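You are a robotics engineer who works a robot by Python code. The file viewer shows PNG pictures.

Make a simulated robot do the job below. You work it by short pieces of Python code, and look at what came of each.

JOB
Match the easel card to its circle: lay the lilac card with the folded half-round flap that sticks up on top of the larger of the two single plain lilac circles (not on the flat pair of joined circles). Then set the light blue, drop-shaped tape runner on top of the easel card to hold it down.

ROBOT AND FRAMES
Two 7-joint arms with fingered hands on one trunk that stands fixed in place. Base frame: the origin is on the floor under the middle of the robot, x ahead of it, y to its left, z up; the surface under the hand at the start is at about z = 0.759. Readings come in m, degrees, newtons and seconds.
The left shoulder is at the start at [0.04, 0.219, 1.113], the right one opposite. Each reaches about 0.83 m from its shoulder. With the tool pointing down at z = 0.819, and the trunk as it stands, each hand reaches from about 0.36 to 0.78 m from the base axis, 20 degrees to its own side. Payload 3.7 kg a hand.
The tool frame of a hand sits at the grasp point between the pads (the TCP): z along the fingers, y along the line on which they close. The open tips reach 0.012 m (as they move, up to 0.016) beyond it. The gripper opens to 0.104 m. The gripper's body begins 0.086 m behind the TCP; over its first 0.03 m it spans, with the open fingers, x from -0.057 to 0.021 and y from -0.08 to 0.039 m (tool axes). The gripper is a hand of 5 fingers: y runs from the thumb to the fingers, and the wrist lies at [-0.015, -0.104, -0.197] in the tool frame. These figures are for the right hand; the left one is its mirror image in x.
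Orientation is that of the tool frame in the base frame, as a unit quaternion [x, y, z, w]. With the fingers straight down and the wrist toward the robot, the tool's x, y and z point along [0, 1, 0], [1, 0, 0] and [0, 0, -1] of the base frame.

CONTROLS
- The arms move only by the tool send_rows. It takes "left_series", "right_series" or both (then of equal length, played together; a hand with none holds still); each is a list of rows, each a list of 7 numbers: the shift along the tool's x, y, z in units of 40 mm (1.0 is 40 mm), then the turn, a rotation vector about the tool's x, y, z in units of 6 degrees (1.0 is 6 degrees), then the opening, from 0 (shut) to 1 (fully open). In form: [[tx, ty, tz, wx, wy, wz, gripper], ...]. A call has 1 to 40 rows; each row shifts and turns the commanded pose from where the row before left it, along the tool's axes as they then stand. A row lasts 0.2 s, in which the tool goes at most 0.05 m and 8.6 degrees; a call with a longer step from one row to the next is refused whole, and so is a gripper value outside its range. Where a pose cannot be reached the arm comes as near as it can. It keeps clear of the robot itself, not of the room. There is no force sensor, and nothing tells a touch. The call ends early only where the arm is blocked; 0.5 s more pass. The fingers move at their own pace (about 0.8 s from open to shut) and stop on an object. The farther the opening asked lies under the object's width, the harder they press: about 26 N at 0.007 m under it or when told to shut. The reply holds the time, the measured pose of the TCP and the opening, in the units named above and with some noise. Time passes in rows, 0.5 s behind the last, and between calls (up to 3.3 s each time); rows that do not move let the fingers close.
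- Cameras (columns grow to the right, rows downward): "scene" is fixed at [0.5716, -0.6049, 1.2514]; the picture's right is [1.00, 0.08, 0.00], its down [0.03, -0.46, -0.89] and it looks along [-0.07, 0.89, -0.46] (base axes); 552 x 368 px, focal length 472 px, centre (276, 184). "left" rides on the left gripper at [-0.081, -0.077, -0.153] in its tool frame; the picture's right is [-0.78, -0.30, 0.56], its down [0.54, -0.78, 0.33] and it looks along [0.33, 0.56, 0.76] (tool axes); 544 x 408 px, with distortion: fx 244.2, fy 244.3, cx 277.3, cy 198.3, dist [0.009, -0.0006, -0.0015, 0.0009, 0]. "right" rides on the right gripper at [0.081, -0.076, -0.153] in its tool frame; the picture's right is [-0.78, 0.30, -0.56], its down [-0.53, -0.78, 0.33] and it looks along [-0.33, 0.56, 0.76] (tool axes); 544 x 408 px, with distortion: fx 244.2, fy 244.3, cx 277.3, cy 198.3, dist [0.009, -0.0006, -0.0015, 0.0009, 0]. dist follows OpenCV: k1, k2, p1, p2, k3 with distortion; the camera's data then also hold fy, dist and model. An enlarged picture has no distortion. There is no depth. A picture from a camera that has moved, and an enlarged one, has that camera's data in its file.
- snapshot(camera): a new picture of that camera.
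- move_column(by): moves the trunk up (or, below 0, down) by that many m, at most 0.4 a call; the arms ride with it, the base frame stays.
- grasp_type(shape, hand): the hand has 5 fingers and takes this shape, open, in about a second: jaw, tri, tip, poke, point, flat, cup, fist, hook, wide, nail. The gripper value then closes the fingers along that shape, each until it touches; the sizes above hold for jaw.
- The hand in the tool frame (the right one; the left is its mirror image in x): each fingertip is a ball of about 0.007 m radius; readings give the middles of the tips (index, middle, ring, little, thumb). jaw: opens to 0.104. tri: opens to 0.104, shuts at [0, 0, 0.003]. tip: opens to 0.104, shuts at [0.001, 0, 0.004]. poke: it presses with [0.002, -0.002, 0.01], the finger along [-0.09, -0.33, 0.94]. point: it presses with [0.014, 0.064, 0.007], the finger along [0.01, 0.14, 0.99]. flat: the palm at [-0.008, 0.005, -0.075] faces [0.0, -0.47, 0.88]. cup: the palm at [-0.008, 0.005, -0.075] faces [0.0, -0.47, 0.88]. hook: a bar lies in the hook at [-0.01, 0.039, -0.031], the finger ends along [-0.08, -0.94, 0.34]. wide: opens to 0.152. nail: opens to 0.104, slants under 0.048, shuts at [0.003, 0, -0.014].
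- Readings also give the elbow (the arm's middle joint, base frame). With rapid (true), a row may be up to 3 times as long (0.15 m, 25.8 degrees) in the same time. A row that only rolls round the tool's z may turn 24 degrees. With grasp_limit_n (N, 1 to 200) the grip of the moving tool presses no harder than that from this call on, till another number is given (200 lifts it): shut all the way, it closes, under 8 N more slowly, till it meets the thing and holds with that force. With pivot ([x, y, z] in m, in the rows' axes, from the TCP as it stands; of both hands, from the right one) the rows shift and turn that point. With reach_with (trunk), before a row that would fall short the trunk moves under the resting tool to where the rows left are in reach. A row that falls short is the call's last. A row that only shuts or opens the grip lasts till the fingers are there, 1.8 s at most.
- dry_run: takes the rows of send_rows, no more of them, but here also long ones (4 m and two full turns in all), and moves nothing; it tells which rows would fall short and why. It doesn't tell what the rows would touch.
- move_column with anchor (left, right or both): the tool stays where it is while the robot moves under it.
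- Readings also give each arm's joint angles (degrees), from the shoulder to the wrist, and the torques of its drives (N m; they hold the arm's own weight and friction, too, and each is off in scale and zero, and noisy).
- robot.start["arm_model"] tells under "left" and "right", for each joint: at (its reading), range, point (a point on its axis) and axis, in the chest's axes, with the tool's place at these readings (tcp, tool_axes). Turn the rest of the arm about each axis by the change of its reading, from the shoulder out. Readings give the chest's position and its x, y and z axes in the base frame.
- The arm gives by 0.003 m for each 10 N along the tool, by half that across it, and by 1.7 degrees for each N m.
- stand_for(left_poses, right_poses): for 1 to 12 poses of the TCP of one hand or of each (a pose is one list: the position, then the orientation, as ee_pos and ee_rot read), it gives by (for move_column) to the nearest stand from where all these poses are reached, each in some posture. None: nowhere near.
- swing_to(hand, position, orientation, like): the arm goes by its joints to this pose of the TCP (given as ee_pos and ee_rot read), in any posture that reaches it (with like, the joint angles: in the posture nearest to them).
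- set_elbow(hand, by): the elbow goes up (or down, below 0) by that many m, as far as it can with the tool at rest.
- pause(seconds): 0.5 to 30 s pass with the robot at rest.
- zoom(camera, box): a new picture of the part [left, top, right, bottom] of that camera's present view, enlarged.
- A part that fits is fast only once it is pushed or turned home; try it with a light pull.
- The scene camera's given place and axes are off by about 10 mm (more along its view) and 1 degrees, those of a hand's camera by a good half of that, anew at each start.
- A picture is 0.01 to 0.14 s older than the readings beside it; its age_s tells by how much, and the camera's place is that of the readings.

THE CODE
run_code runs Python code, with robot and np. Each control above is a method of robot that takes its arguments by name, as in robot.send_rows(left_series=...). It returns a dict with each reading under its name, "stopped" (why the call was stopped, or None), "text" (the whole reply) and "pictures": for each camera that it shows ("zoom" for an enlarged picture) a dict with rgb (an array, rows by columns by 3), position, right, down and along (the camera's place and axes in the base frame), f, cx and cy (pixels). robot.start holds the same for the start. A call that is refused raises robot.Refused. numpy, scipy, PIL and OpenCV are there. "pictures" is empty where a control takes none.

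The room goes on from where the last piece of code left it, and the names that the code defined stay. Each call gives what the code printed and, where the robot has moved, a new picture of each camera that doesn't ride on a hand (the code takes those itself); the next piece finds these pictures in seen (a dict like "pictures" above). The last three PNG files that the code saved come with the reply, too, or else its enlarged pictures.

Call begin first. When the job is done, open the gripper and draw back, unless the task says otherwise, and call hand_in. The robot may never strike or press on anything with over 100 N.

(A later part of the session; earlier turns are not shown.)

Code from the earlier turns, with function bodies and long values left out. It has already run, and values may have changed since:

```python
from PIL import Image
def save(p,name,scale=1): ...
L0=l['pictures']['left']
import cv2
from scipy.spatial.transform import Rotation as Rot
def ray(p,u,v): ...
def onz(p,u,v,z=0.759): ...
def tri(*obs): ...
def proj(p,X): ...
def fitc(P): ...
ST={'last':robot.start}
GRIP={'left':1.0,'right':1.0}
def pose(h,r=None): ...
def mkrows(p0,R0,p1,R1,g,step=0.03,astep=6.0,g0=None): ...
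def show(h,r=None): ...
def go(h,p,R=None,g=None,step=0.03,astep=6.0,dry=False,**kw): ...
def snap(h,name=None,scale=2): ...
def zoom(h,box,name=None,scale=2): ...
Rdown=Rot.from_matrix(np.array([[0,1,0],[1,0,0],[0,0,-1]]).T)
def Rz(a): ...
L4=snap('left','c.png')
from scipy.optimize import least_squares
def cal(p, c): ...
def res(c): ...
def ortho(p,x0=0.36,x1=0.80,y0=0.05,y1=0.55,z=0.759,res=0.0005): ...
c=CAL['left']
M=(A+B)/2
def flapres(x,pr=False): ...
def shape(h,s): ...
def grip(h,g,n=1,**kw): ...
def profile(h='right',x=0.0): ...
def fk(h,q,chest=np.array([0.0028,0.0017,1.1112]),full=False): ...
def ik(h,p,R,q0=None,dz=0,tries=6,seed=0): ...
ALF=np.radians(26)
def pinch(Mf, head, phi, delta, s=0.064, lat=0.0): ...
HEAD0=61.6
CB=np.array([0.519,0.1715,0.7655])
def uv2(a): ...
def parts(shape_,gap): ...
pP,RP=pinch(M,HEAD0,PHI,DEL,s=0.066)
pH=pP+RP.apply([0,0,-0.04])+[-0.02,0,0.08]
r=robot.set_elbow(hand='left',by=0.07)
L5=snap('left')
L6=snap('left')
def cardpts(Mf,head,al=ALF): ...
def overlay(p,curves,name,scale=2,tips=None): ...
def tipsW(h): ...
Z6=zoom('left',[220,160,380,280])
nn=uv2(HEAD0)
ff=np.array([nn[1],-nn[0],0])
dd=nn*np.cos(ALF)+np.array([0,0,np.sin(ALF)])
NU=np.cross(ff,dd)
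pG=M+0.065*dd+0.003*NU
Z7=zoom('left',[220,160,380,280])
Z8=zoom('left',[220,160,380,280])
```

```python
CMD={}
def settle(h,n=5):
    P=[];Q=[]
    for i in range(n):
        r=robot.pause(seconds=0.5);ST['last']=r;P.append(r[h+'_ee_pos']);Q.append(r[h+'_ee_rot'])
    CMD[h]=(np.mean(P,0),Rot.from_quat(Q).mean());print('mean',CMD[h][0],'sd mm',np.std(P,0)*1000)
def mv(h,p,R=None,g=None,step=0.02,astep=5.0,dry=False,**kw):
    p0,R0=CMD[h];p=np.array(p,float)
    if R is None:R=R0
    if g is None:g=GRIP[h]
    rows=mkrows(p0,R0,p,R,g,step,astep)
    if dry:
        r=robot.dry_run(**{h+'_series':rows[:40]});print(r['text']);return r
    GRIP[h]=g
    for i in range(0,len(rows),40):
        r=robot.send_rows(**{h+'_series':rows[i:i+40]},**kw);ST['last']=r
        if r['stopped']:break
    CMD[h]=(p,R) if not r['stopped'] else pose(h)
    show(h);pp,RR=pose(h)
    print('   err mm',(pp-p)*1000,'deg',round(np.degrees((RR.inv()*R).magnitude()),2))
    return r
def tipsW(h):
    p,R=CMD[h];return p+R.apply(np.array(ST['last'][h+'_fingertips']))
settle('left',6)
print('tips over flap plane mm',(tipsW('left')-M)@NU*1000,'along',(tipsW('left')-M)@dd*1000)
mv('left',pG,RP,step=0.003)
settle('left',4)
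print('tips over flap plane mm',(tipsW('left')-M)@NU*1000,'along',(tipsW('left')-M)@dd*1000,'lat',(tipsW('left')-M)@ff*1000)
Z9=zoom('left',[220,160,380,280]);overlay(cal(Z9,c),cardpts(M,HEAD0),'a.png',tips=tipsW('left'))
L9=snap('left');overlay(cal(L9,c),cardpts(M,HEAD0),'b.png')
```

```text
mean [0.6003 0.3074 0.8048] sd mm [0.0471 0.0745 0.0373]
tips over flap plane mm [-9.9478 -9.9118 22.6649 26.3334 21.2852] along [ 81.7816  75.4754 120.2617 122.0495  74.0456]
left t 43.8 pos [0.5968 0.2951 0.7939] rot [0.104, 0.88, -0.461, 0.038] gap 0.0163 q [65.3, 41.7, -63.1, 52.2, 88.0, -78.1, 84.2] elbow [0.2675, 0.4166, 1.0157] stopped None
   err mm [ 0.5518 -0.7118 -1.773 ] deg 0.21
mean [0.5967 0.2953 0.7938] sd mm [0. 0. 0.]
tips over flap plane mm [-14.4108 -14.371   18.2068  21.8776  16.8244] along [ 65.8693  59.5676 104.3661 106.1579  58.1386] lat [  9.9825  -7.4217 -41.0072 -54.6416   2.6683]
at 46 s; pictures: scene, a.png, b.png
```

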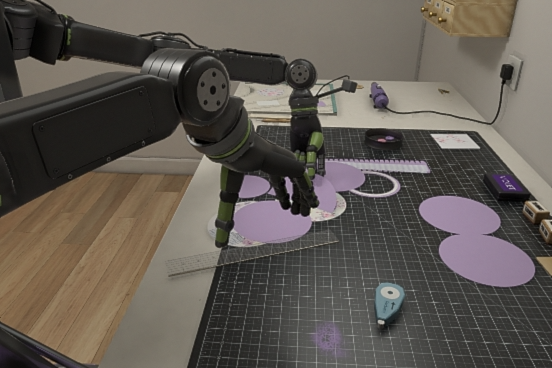

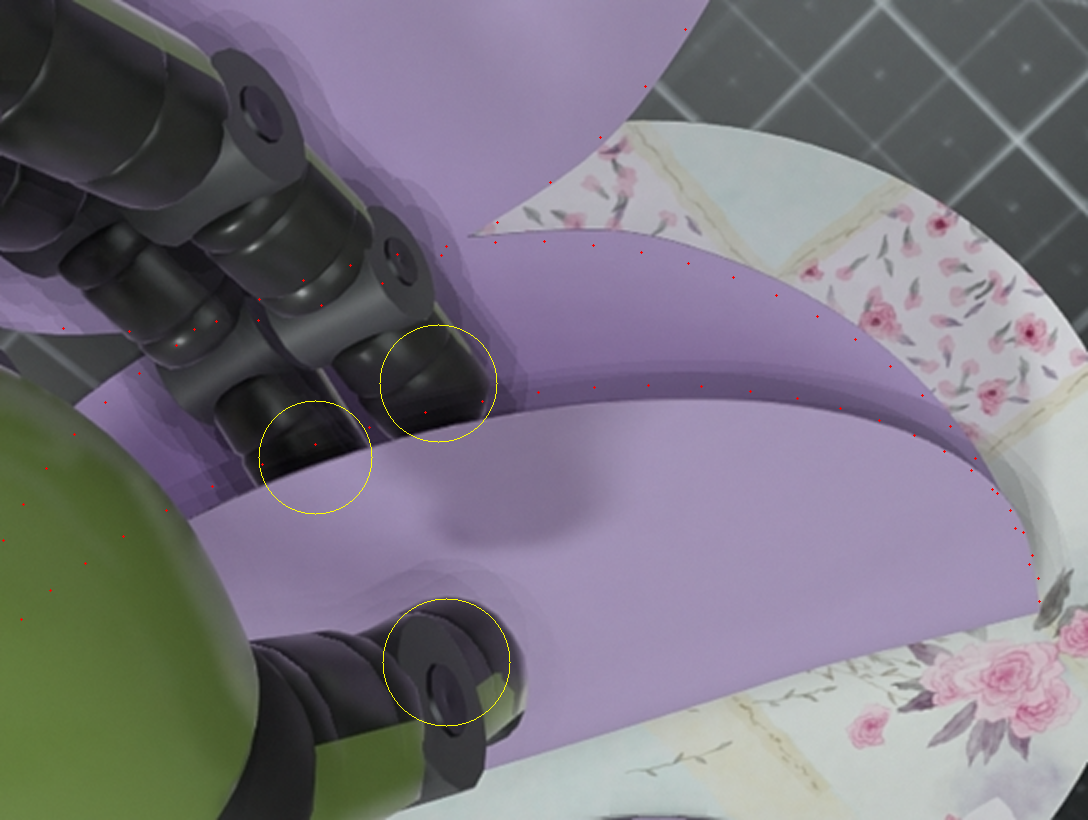

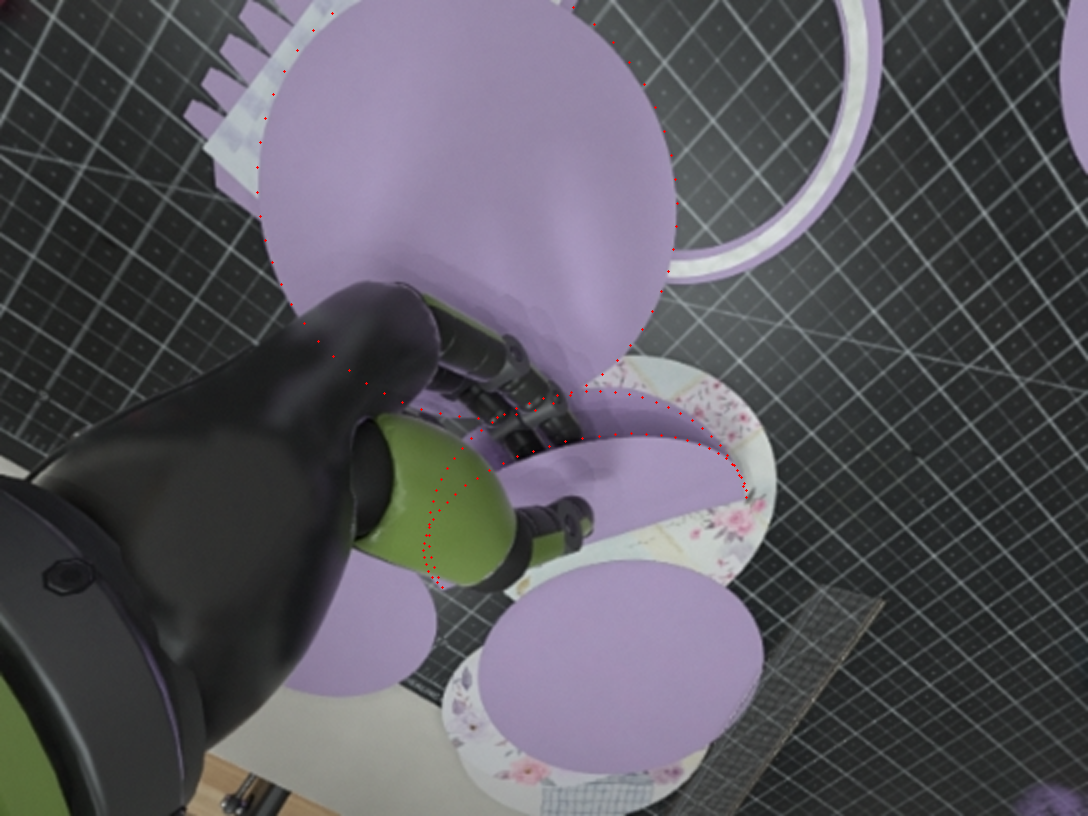

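```python
CMD['left']=(pG,RP)
mv('left',pG-0.002*dd+0.001*NU,RP,step=0.003)
grip('left',0.08,grasp_limit_n=7)
grip('left',0.0,n=2,grasp_limit_n=7)
Z10=zoom('left',[220,160,380,280]);overlay(cal(Z10,c),cardpts(M,HEAD0),'a.png',tips=tipsW('left'))
L10=snap('left');overlay(cal(L10,c),cardpts(M,HEAD0),'b.png')
zoom('scene',[255,125,375,205],'c.png')
```

```text
left t 46.3 pos [0.5945 0.2941 0.7944] rot [0.103, 0.88, -0.461, 0.038] gap 0.0163 q [65.2, 41.8, -63.1, 52.7, 88.0, -78.0, 84.7] elbow [0.2706, 0.4174, 1.0169] stopped None
   err mm [-0.6847  0.2551 -1.295 ] deg 0.16
grip 0.08 gap 0.0082 [[-0.0084, 0.0117, 0.0036], [0.009, 0.0115, 0.0037], [0.0255, -0.0068, -0.0564], [0.0374, -0.0074, -0.0626], [-0.0001, -0.0096, 0.0014]] None
grip 0.0 gap 0.0 [[-0.0099, 0.0034, 0.0039], [0.0097, 0.0047, 0.0048], [0.0255, -0.0068, -0.0564], [0.0361, -0.0085, -0.0626], [-0.0004, -0.0077, 0.0033]] None
at 50 s; pictures: scene, a.png, b.png, c.png
```

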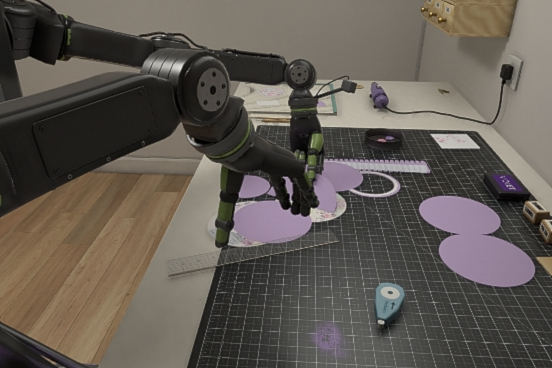

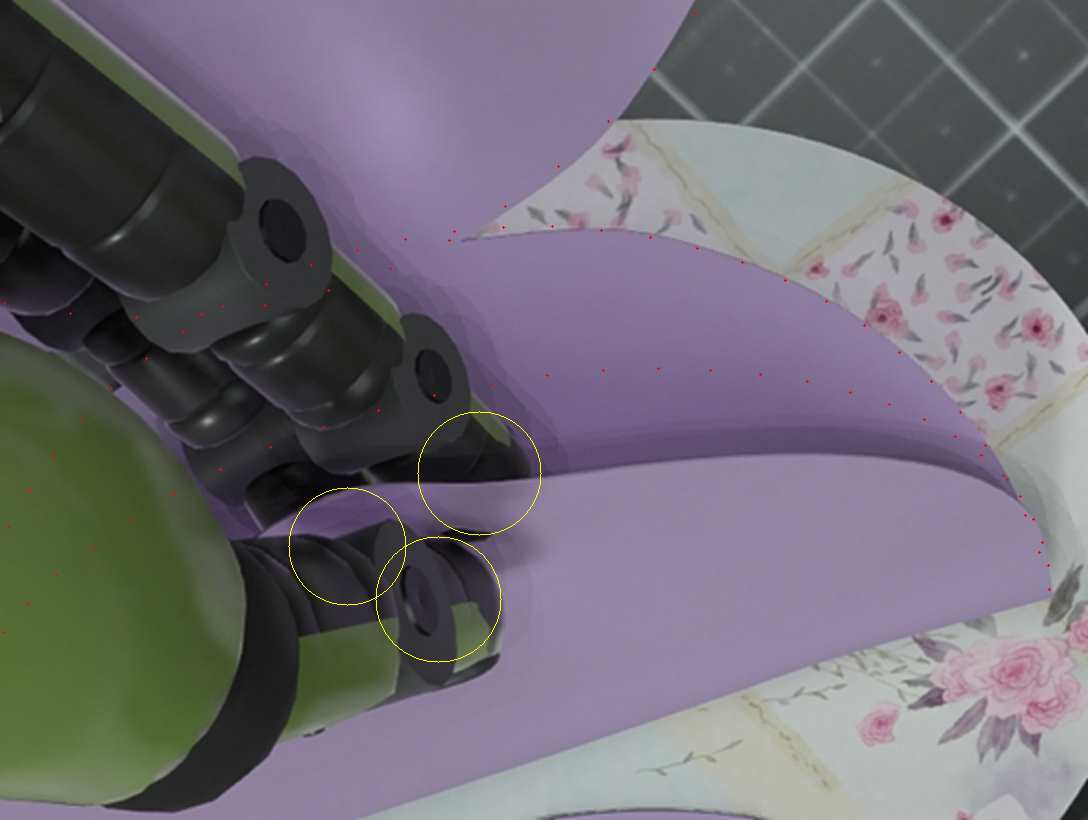

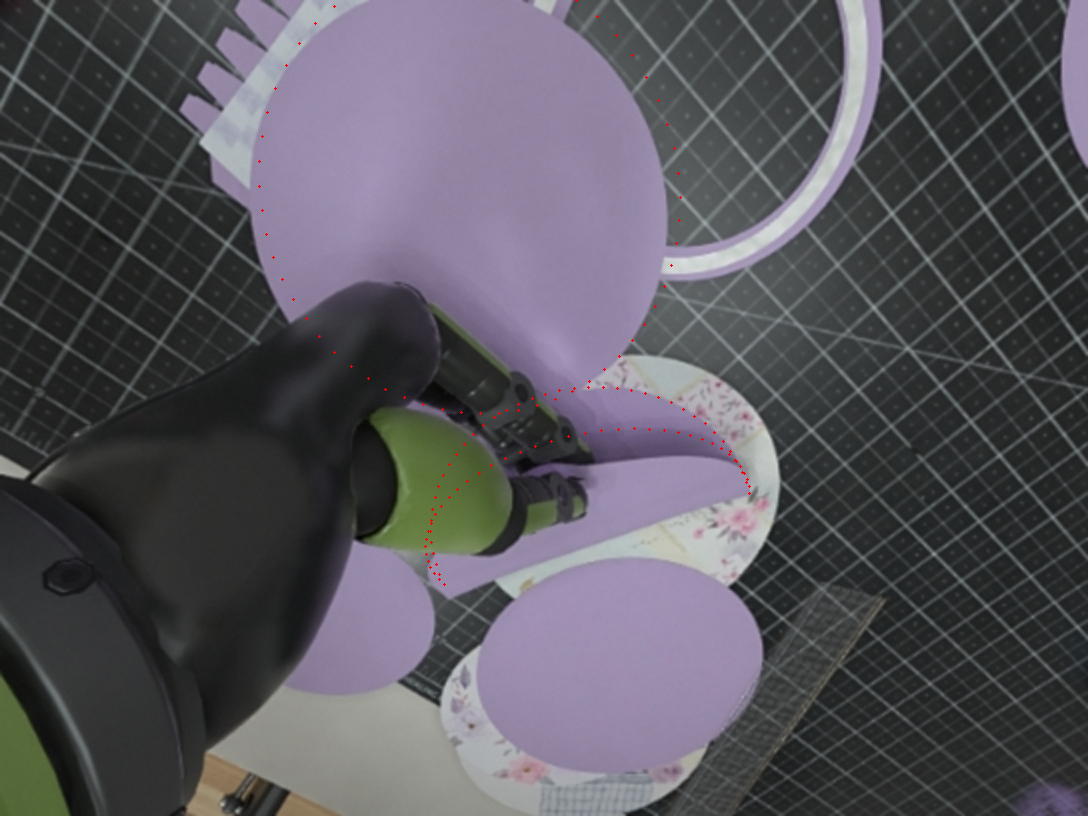

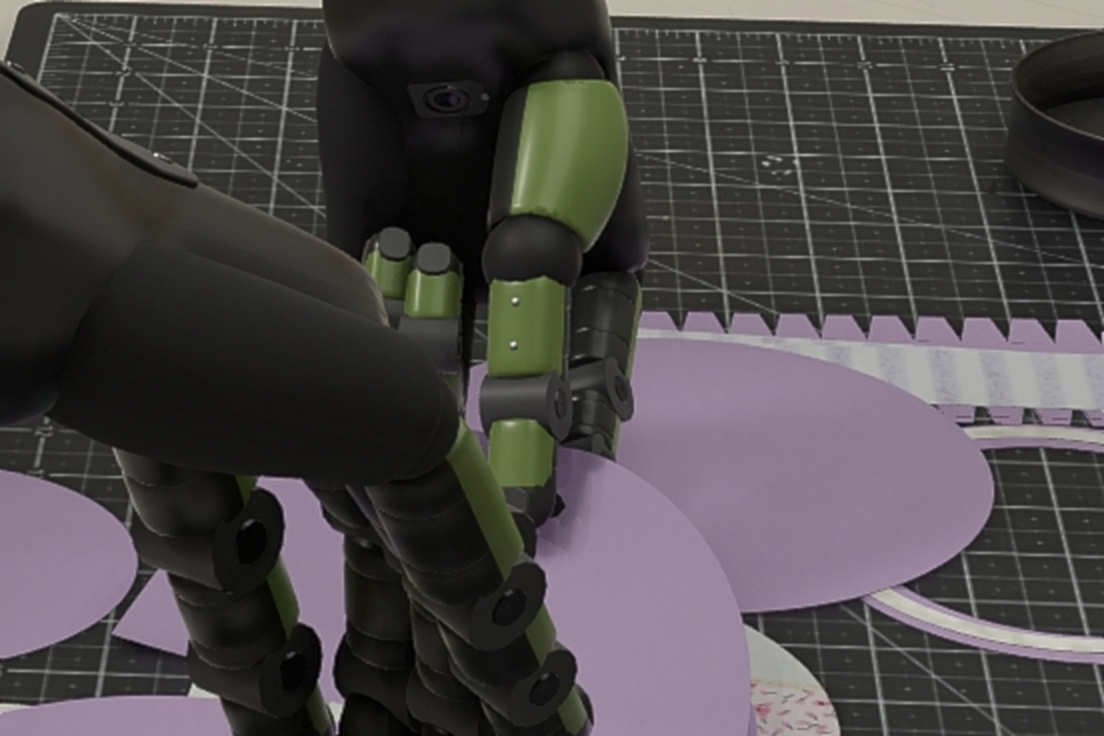

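```python
CMD['right']=(np.array([0.52,-0.10,0.93]),Rz(50)*Rdown)
mv('right',[0.40,-0.20,0.92],Rz(50)*Rdown,step=0.03,grasp_limit_n=20)
zoom('scene',[230,125,395,235],'a.png')
p0=CMD['left'][0].copy()
mv('left',p0+[0,0,0.02],step=0.004,grasp_limit_n=7)
print(ST['last']['left_fingertips'])
L11=snap('left');overlay(cal(L11,c),cardpts(M,HEAD0),'b.png')
zoom('scene',[230,125,395,235],'c.png')
```

```text
right t 51.9 pos [ 0.4011 -0.2023  0.9185] rot [0.352, 0.936, -0.003, 0.002] gap 0.0987 q [123.3, 68.6, -127.8, 127.0, -89.7, 41.3, -172.3] elbow [0.1565, -0.5104, 1.1754] stopped None
   err mm [ 1.1 -2.3 -1.5] deg 1.29
left t 54.2 pos [0.5938 0.2941 0.8129] rot [0.103, 0.88, -0.461, 0.038] gap 0.0 q [66.5, 42.8, -63.1, 54.4, 88.2, -79.6, 86.0] elbow [0.2696, 0.4202, 1.0257] stopped None
   err mm [-1.3847  0.2551 -2.795 ] deg 0.16
[[-0.0094, 0.0006, 0.0041], [0.0076, 0.0034, 0.0042], [0.0254, -0.0052, -0.066], [0.0369, -0.0052, -0.0714], [0.0005, -0.0094, 0.0044]]
at 54 s; pictures: scene, a.png, b.png, c.png
```

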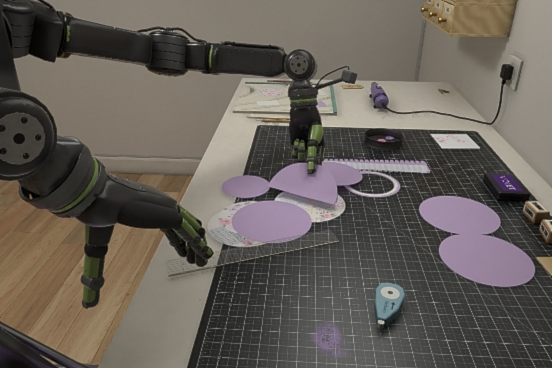

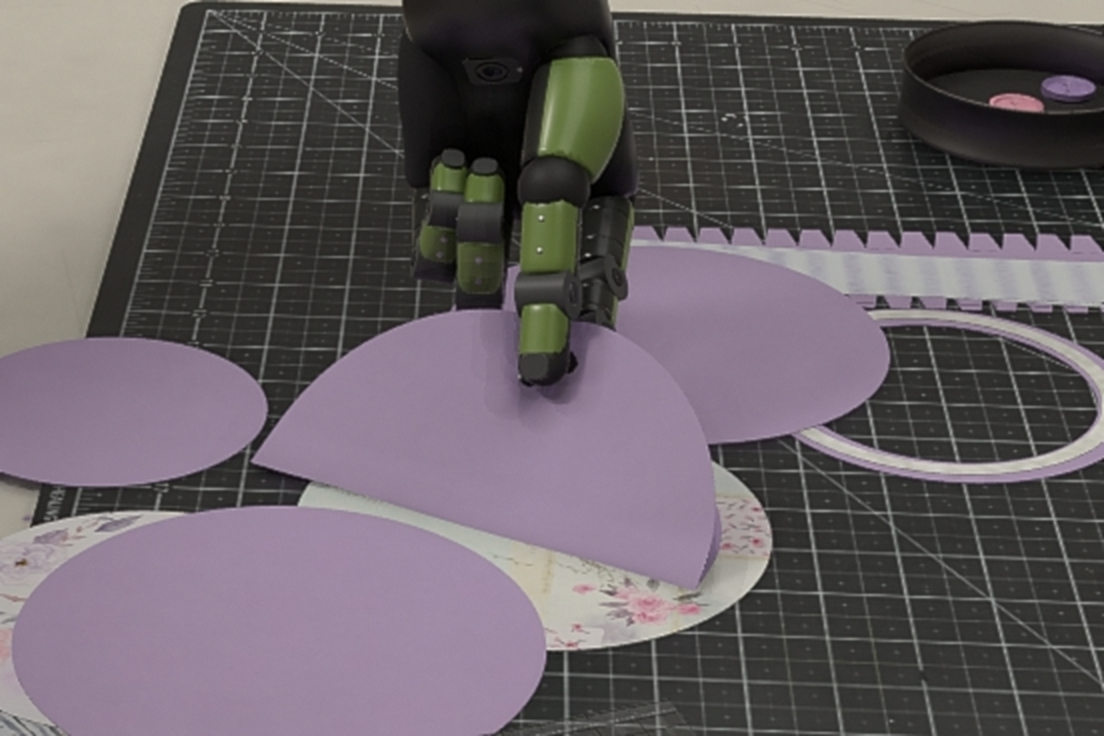

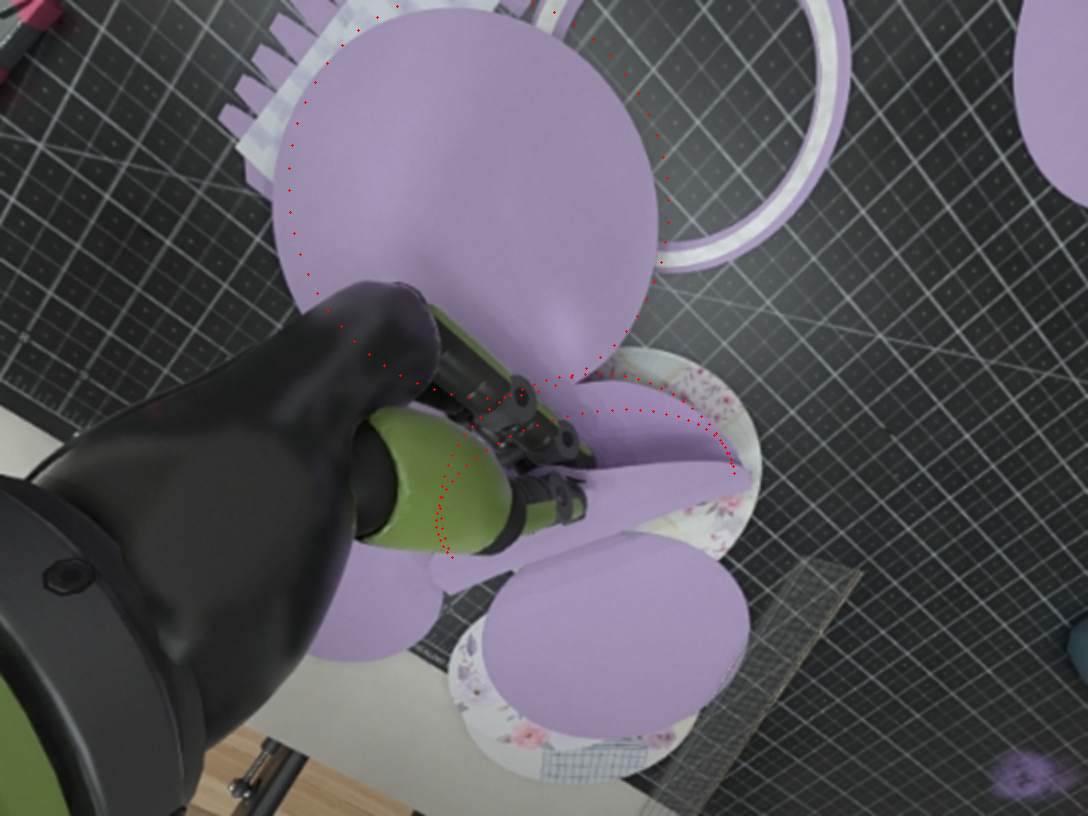

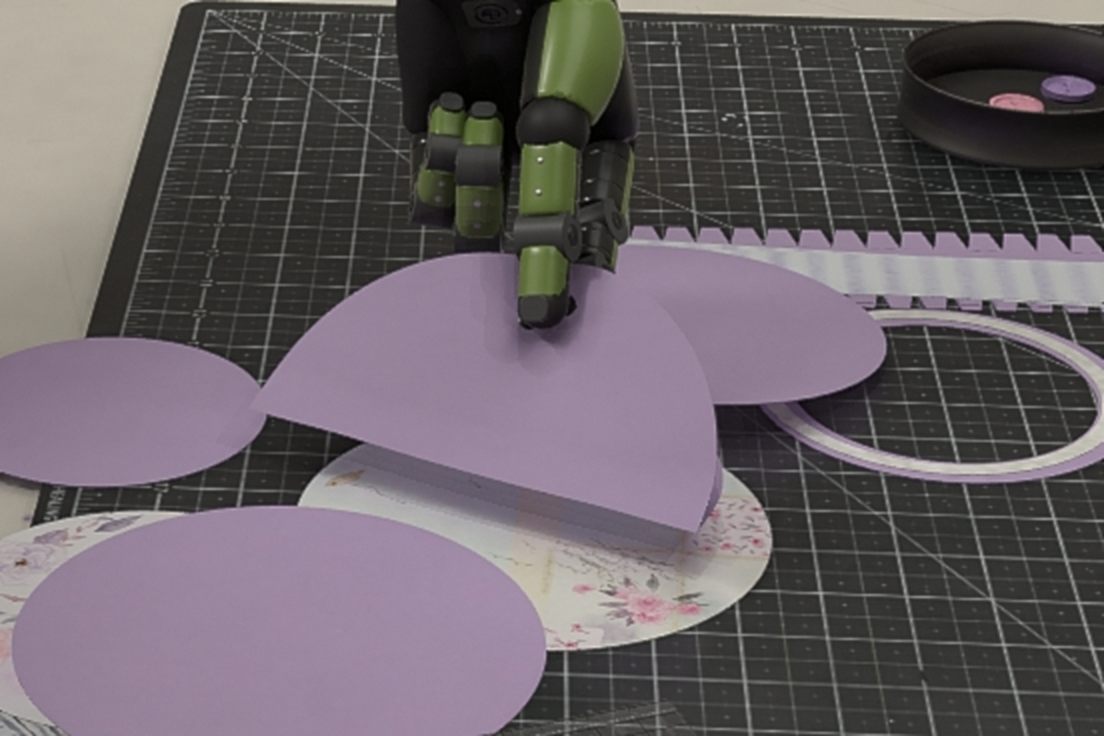

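```python
mv('left',p0+[0,0,0.07],step=0.006)
print(ST['last']['left_fingertips'])
L12=snap('left');overlay(cal(L12,c),cardpts(M,HEAD0),'a.png')
zoom('scene',[230,115,395,225],'b.png')
R2=snap('right','c.png')
```

```text
left t 56.4 pos [0.5937 0.2932 0.8658] rot [0.104, 0.88, -0.461, 0.038] gap 0.0 q [70.6, 44.4, -61.7, 57.8, 88.2, -85.1, 89.1] elbow [0.2699, 0.4258, 1.0423] stopped None
   err mm [-1.4847 -0.6449  0.105 ] deg 0.21
[[-0.0094, 0.0006, 0.0041], [0.0076, 0.0034, 0.0042], [0.0254, -0.0052, -0.066], [0.0369, -0.0052, -0.0714], [0.0005, -0.0094, 0.0044]]
at 56 s; pictures: scene, a.png, b.png, c.png
```

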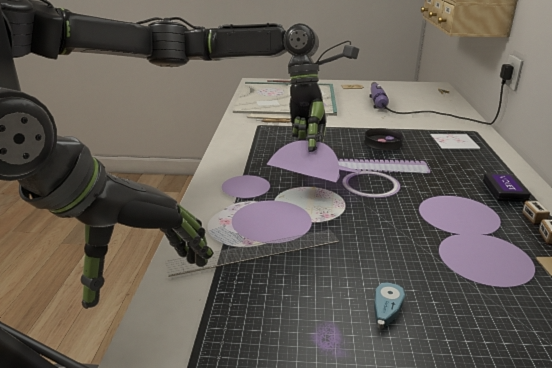

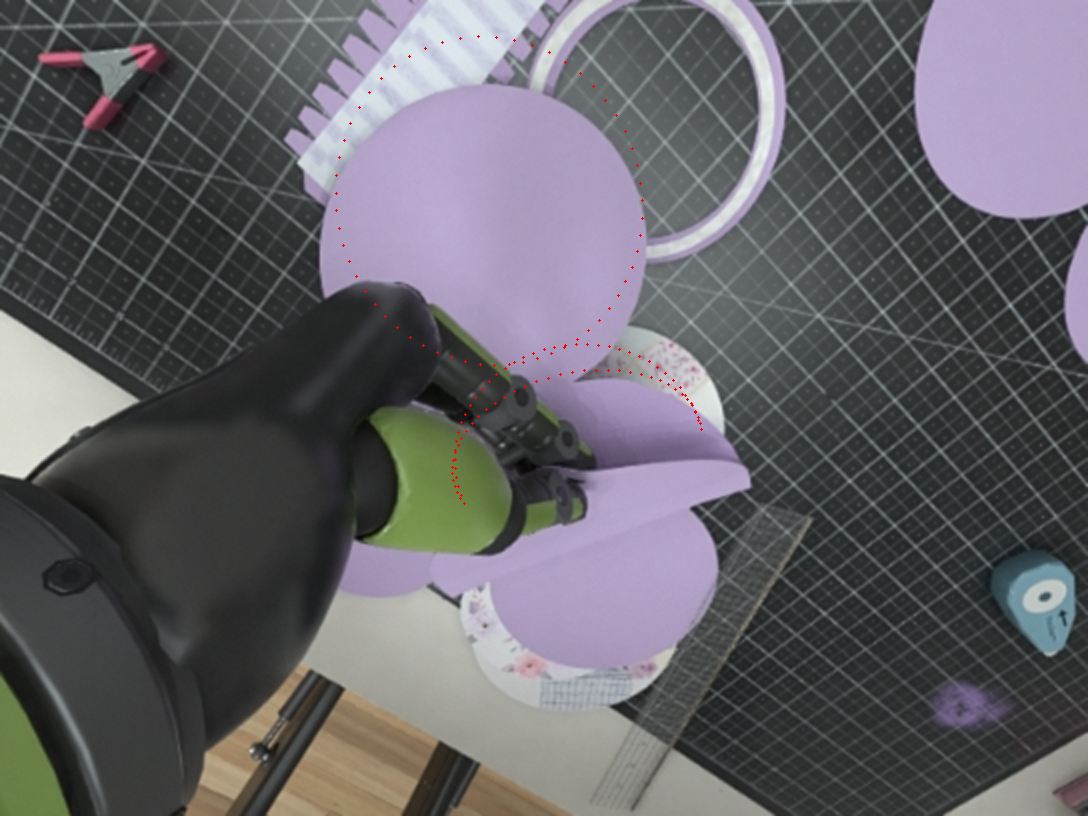

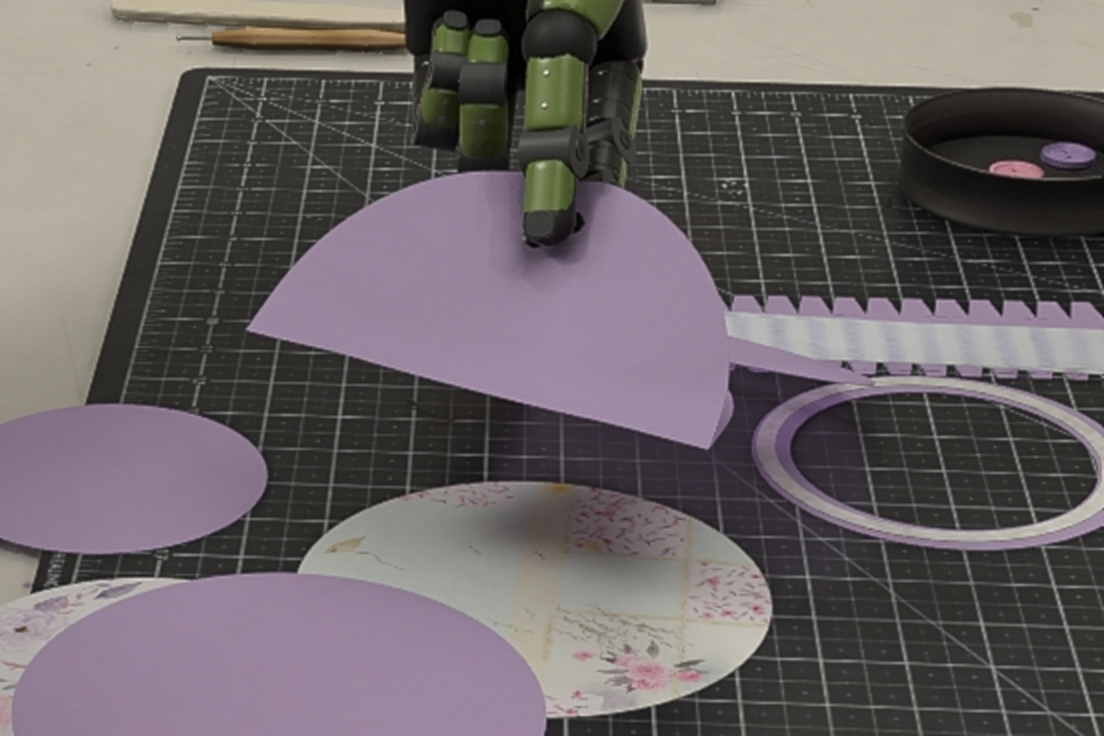

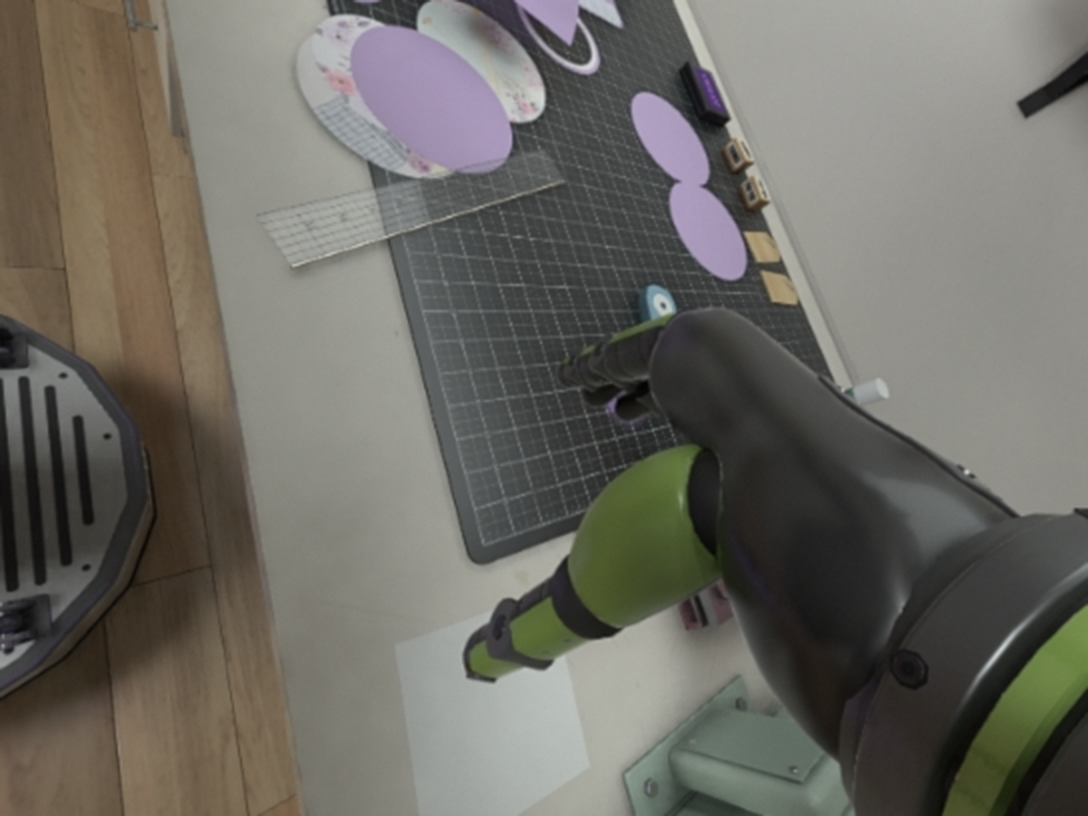

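```python
mv('left',p0+[0,0,0.11],step=0.006)
L13=snap('left');save(L13,'a.png',2)
mv('left',p0+[0,0,0.15],step=0.006)
L14=snap('left');save(L14,'b.png',2)
ZS14=zoom('scene',[230,95,395,205],'c.png')
```

```text
left t 58.2 pos [0.5936 0.2946 0.9051] rot [0.103, 0.88, -0.461, 0.038] gap 0.0 q [74.2, 44.8, -60.6, 58.8, 88.3, -89.6, 90.9] elbow [0.2693, 0.4311, 1.0612] stopped None
   err mm [-1.5847  0.7551 -0.595 ] deg 0.16
left t 60.0 pos [0.5923 0.2939 0.9462] rot [0.103, 0.88, -0.461, 0.038] gap 0.0 q [78.1, 44.7, -59.5, 59.0, 88.4, -94.1, 92.5] elbow [0.2746, 0.4262, 1.0768] stopped None
   err mm [-2.8847  0.0551  0.505 ] deg 0.16
at 60 s; pictures: scene, a.png, b.png, c.png
```

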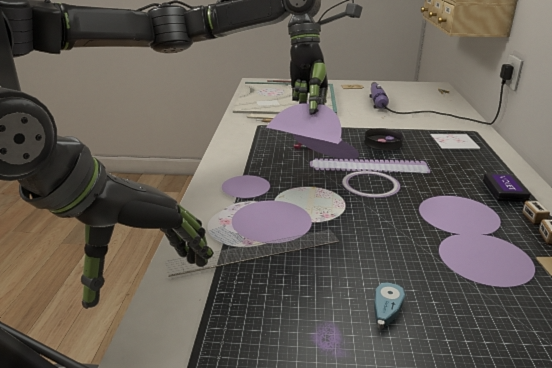

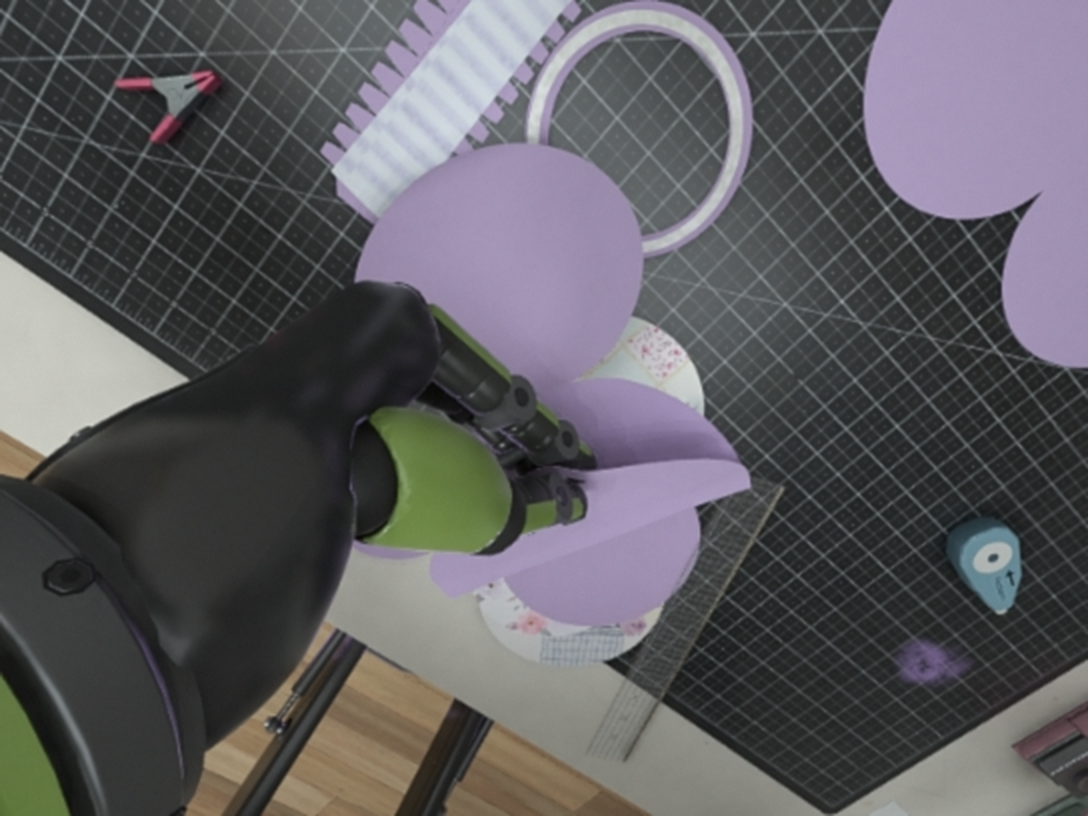

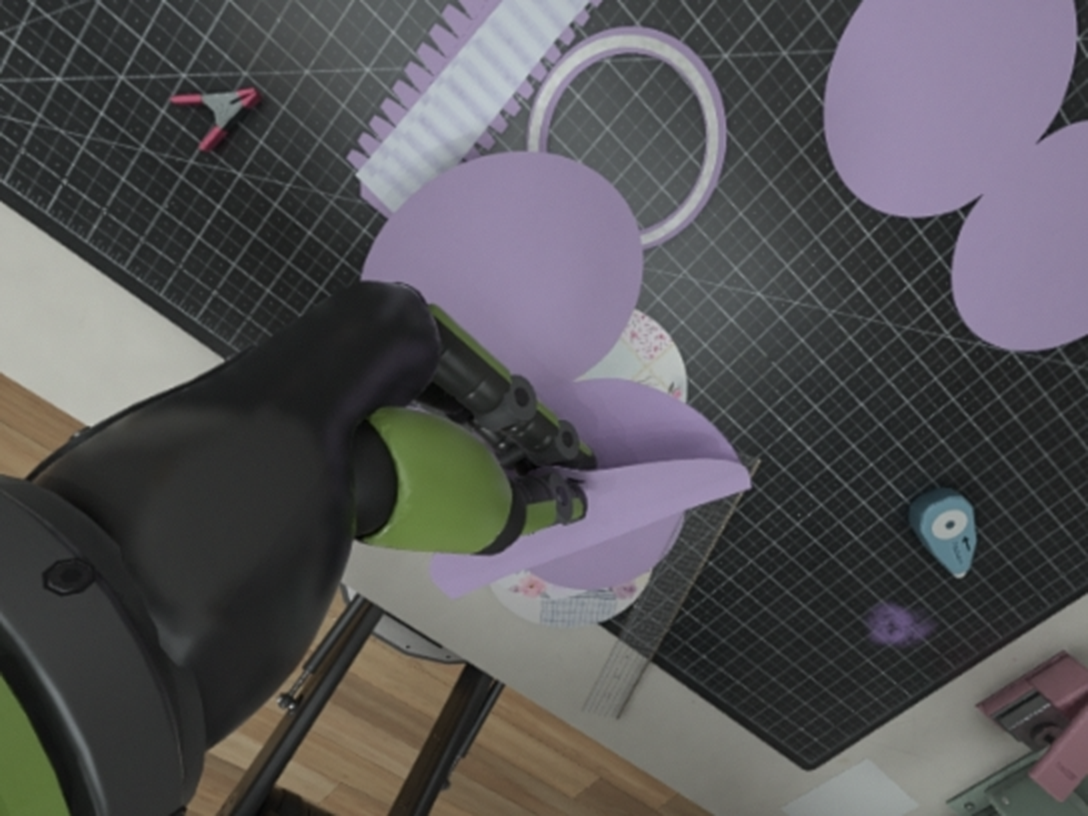

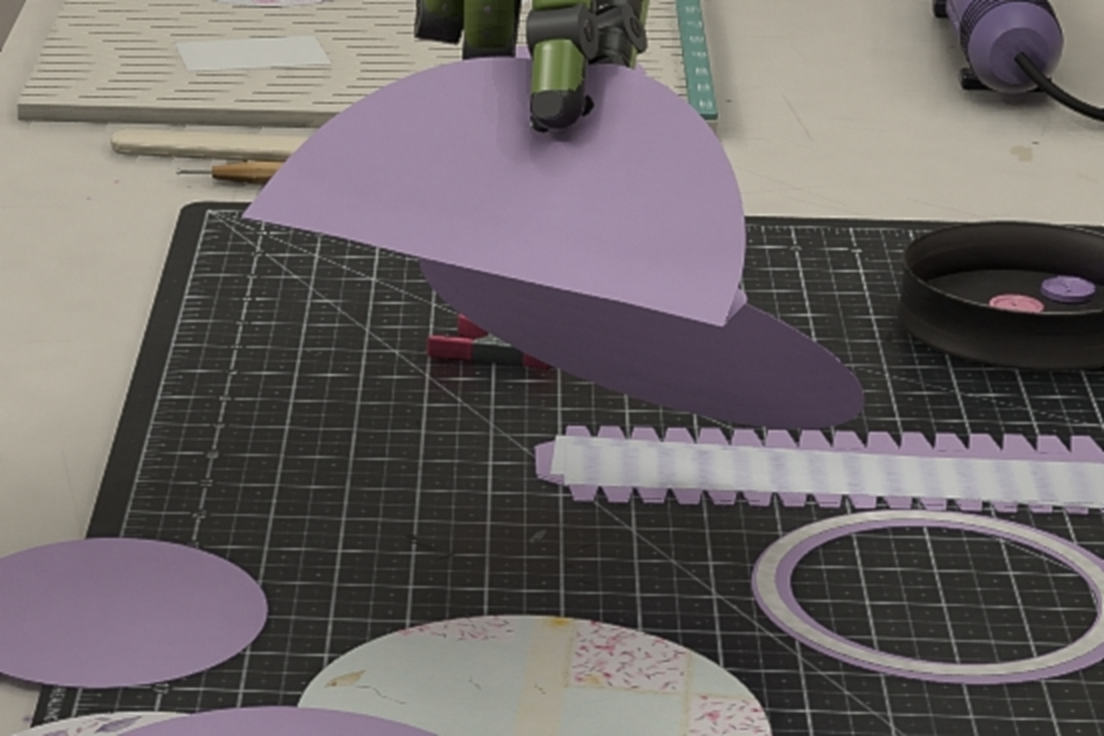

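```python
def lilac_edge(p,center,z,r0=0.05,r1=0.095,angs=range(0,360,6),thr=0.5):
    # radial search for the end of the lilac area on plane z
    im=np.asarray(p['rgb']).astype(np.float32);out=[]
    sc=(im[...,2]-im[...,1])
    rs=np.arange(r0,r1,0.0002)
    for a in angs:
        P=np.array([center[0],center[1],z])+rs[:,None]*uv2(a);uv=proj(p,P).astype(np.float32)
        if uv.min()<1 or uv[:,0].max()>im.shape[1]-2 or uv[:,1].max()>im.shape[0]-2:continue
        v=cv2.remap(sc,uv[None,:,0],uv[None,:,1],cv2.INTER_LINEAR)[0]
        if v[:10].mean()<18:continue
        k=np.where(v<v[:10].mean()*thr)[0]
        if len(k):out.append(P[k[0]])
    return np.array(out)
def rfit(P,r=None):
    c0,r0,_=fitc(P)
    s=least_squares(lambda x:np.linalg.norm(P[:,:2]-x[:2],axis=1)-(r or x[2]),[*c0,r0],loss='cauchy',f_scale=0.0006)
    return s.x,int((np.abs(s.fun)<0.0012).sum()),len(P)
print('round L10',rfit(lilac_edge(cal(L10,c),(0.637,0.378),0.7645)))
print('round L9',rfit(lilac_edge(cal(L9,c),(0.64,0.378),0.7645)))
print('round L6',rfit(lilac_edge(cal(L6,c),(0.64,0.378),0.7645)))
for nm,p in (('L5',L5),('L6',L6),('L9',L9),('L10',L10),('L4',L4),('L0',L0)):print('big',nm,rfit(lilac_edge(cal(p,c),CB,0.7655)))
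A10=onz(cal(L10,c),451/2,597/2,0.7645);B10=onz(cal(L10,c),750/2,495/2,0.7645);print(A10,B10,(A10+B10)/2,np.degrees(np.arctan2(*(B10-A10)[[1,0]]))+90)
```

```text
round L10 (array([0.6334, 0.3774, 0.0774]), 26, 31)
round L9 (array([0.6396, 0.3774, 0.0771]), 26, 30)
round L6 (array([0.6396, 0.3779, 0.077 ]), 31, 40)
big L5 (array([0.5176, 0.1753, 0.0772]), 38, 60)
big L6 (array([0.5182, 0.1738, 0.0772]), 46, 60)
big L9 (array([0.5184, 0.1727, 0.0773]), 45, 60)
big L10 (array([0.5168, 0.1734, 0.0774]), 46, 60)
big L4 (array([0.5196, 0.1728, 0.0776]), 39, 40)
big L0 (array([0.5191, 0.1726, 0.0774]), 39, 39)
[0.4979 0.2738 0.7645] [0.6358 0.2079 0.7645] [0.5669 0.2408 0.7645] 64.46369644135379
at 60 s; pictures: none, as the robot has not moved
```

```python
CB=np.array([0.5185,0.173,0.7655]);HEADF=24.0
TGT=CB+0.009*uv2(114)+0.015*uv2(HEADF)
RC=np.array([0.6334,0.3774,0.7645]);rot=Rz(HEADF-64.0)
pF=TGT+rot.apply(p0-RC);RF=rot*RP;print(TGT,pF)
def arc(h):
    hh=min(h,0.113);return pF+uv2(HEADF)*(0.154-np.sqrt(0.154**2-hh**2))+[0,0,h]
mv('left',arc(0.15),RF,step=0.01,astep=2.5,dry=True)
mv('left',arc(0.15),RF,step=0.008,astep=2.0)
L15=snap('left');
def circ(C,r=0.0773):
    t=np.linspace(0,2*np.pi,60)[:,None];return np.array(C)+r*np.c_[np.cos(t),np.sin(t),0*t]
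overlay(cal(L15,c),[circ(TGT)],'a.png')
R3=snap('right','b.png')
ZS15=zoom('scene',[170,115,395,265],'c.png')
```

```text
[0.5285 0.1873 0.7655] [0.4456 0.1479 0.7967]
every row is in reach
left fingertips at the last pose, as now bent (base frame): [[0.494, 0.159, 0.945], [0.482, 0.172, 0.939], [0.506, 0.226, 0.983], [0.5, 0.238, 0.985], [0.481, 0.164, 0.951]]
left t 64.9 pos [0.4876 0.1692 0.9455] rot [0.398, 0.791, -0.449, -0.119] gap 0.0 q [76.2, 41.2, -61.6, 80.0, 95.9, -101.0, 79.1] elbow [0.2857, 0.4163, 1.0614] stopped None
   err mm [-3.0634  1.2382 -1.195 ] deg 0.31
at 65 s; pictures: scene, a.png, b.png, c.png
```

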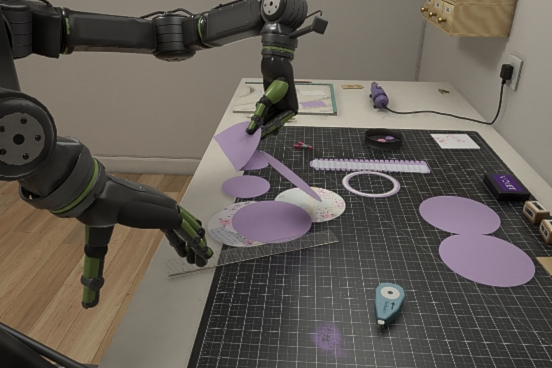

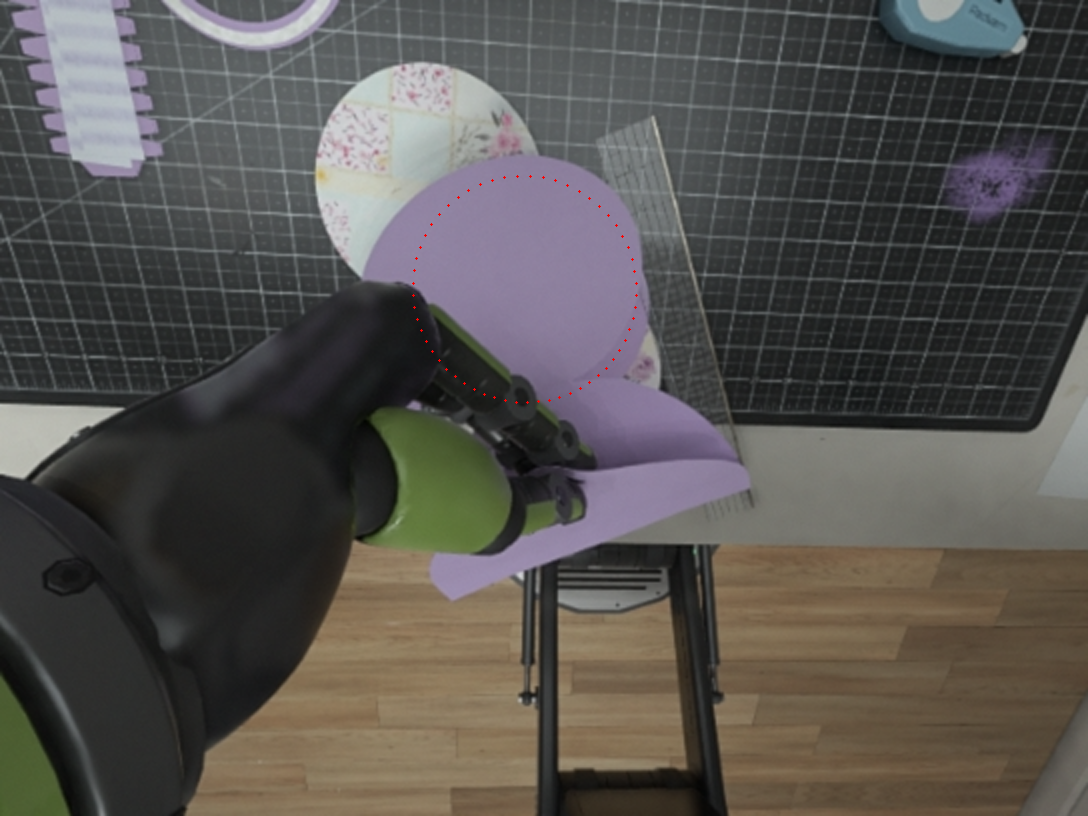

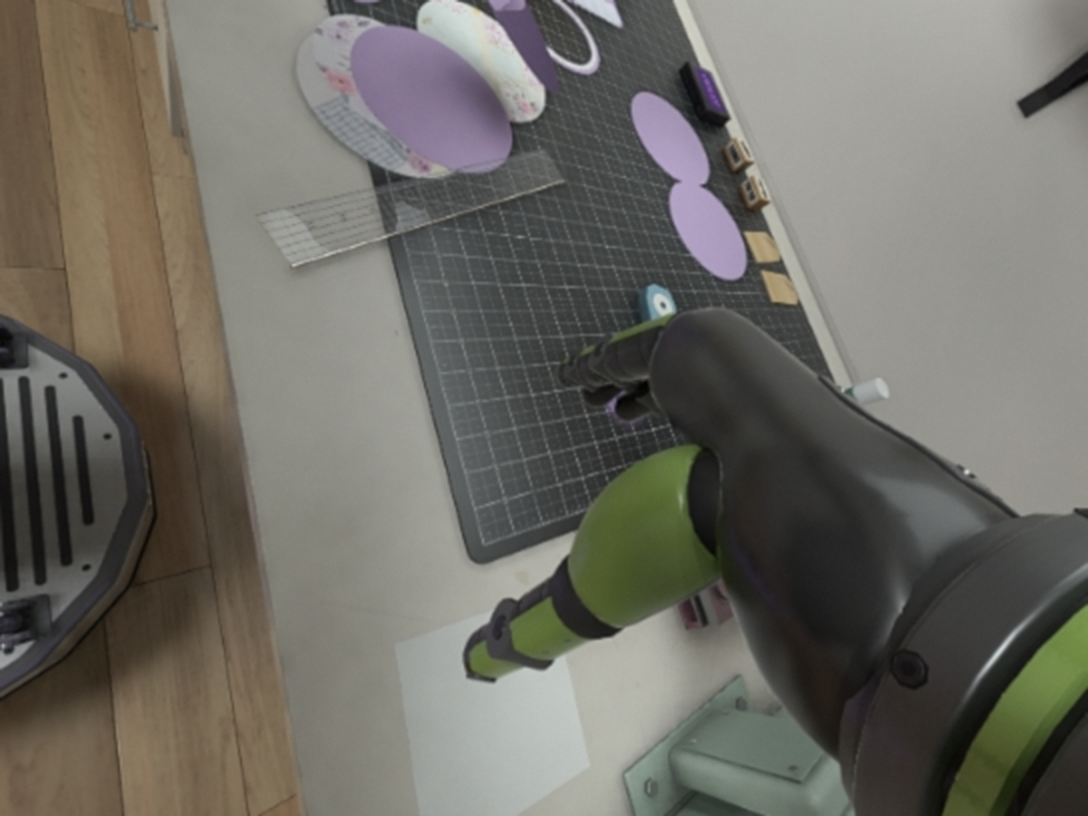

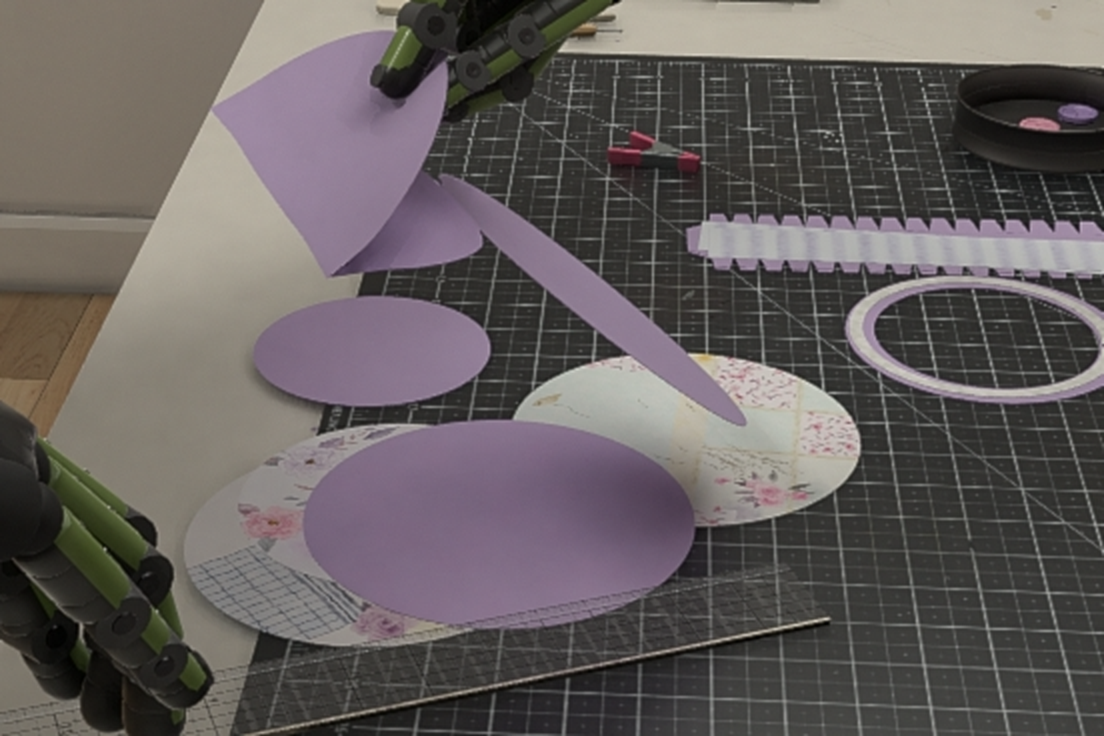

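```python
def path(h,poses,g=None,step=0.005,astep=3,**kw):
    p,R=CMD[h];rows=[]
    if g is None:g=GRIP[h]
    for q,Rq in poses:
        rows+=mkrows(p,R,np.array(q,float),Rq,g,step,astep);p,R=np.array(q,float),Rq
    GRIP[h]=g
    for i in range(0,len(rows),40):
        r=robot.send_rows(**{h+'_series':rows[i:i+40]},**kw);ST['last']=r
        if r['stopped']:break
    CMD[h]=(p,R) if not r['stopped'] else pose(h)
    show(h);print('   err mm',(pose(h)[0]-p)*1000)
path('left',[(arc(h),RF) for h in (0.113,0.105,0.095)])
L16=snap('left');overlay(cal(L16,c),[circ(TGT)],'a.png')
path('left',[(arc(h),RF) for h in (0.085,0.075,0.06)])
L17=snap('left');overlay(cal(L17,c),[circ(TGT)],'b.png')
ZS17=zoom('scene',[170,115,395,265],'c.png')
```

```text
left t 68.4 pos [0.4731 0.1608 0.8912] rot [0.397, 0.791, -0.449, -0.119] gap 0.0 q [70.3, 43.2, -64.1, 84.7, 93.8, -94.2, 79.5] elbow [0.2709, 0.4227, 1.0372] stopped None
   err mm [-2.4182 -0.4187 -0.495 ]
left t 70.7 pos [0.4557 0.1531 0.856 ] rot [0.398, 0.791, -0.449, -0.119] gap 0.0 q [65.6, 44.6, -64.8, 89.4, 91.7, -89.9, 81.3] elbow [0.2605, 0.4292, 1.0189] stopped None
   err mm [-0.9768  0.27   -0.695 ]
at 71 s; pictures: scene, a.png, b.png, c.png
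```

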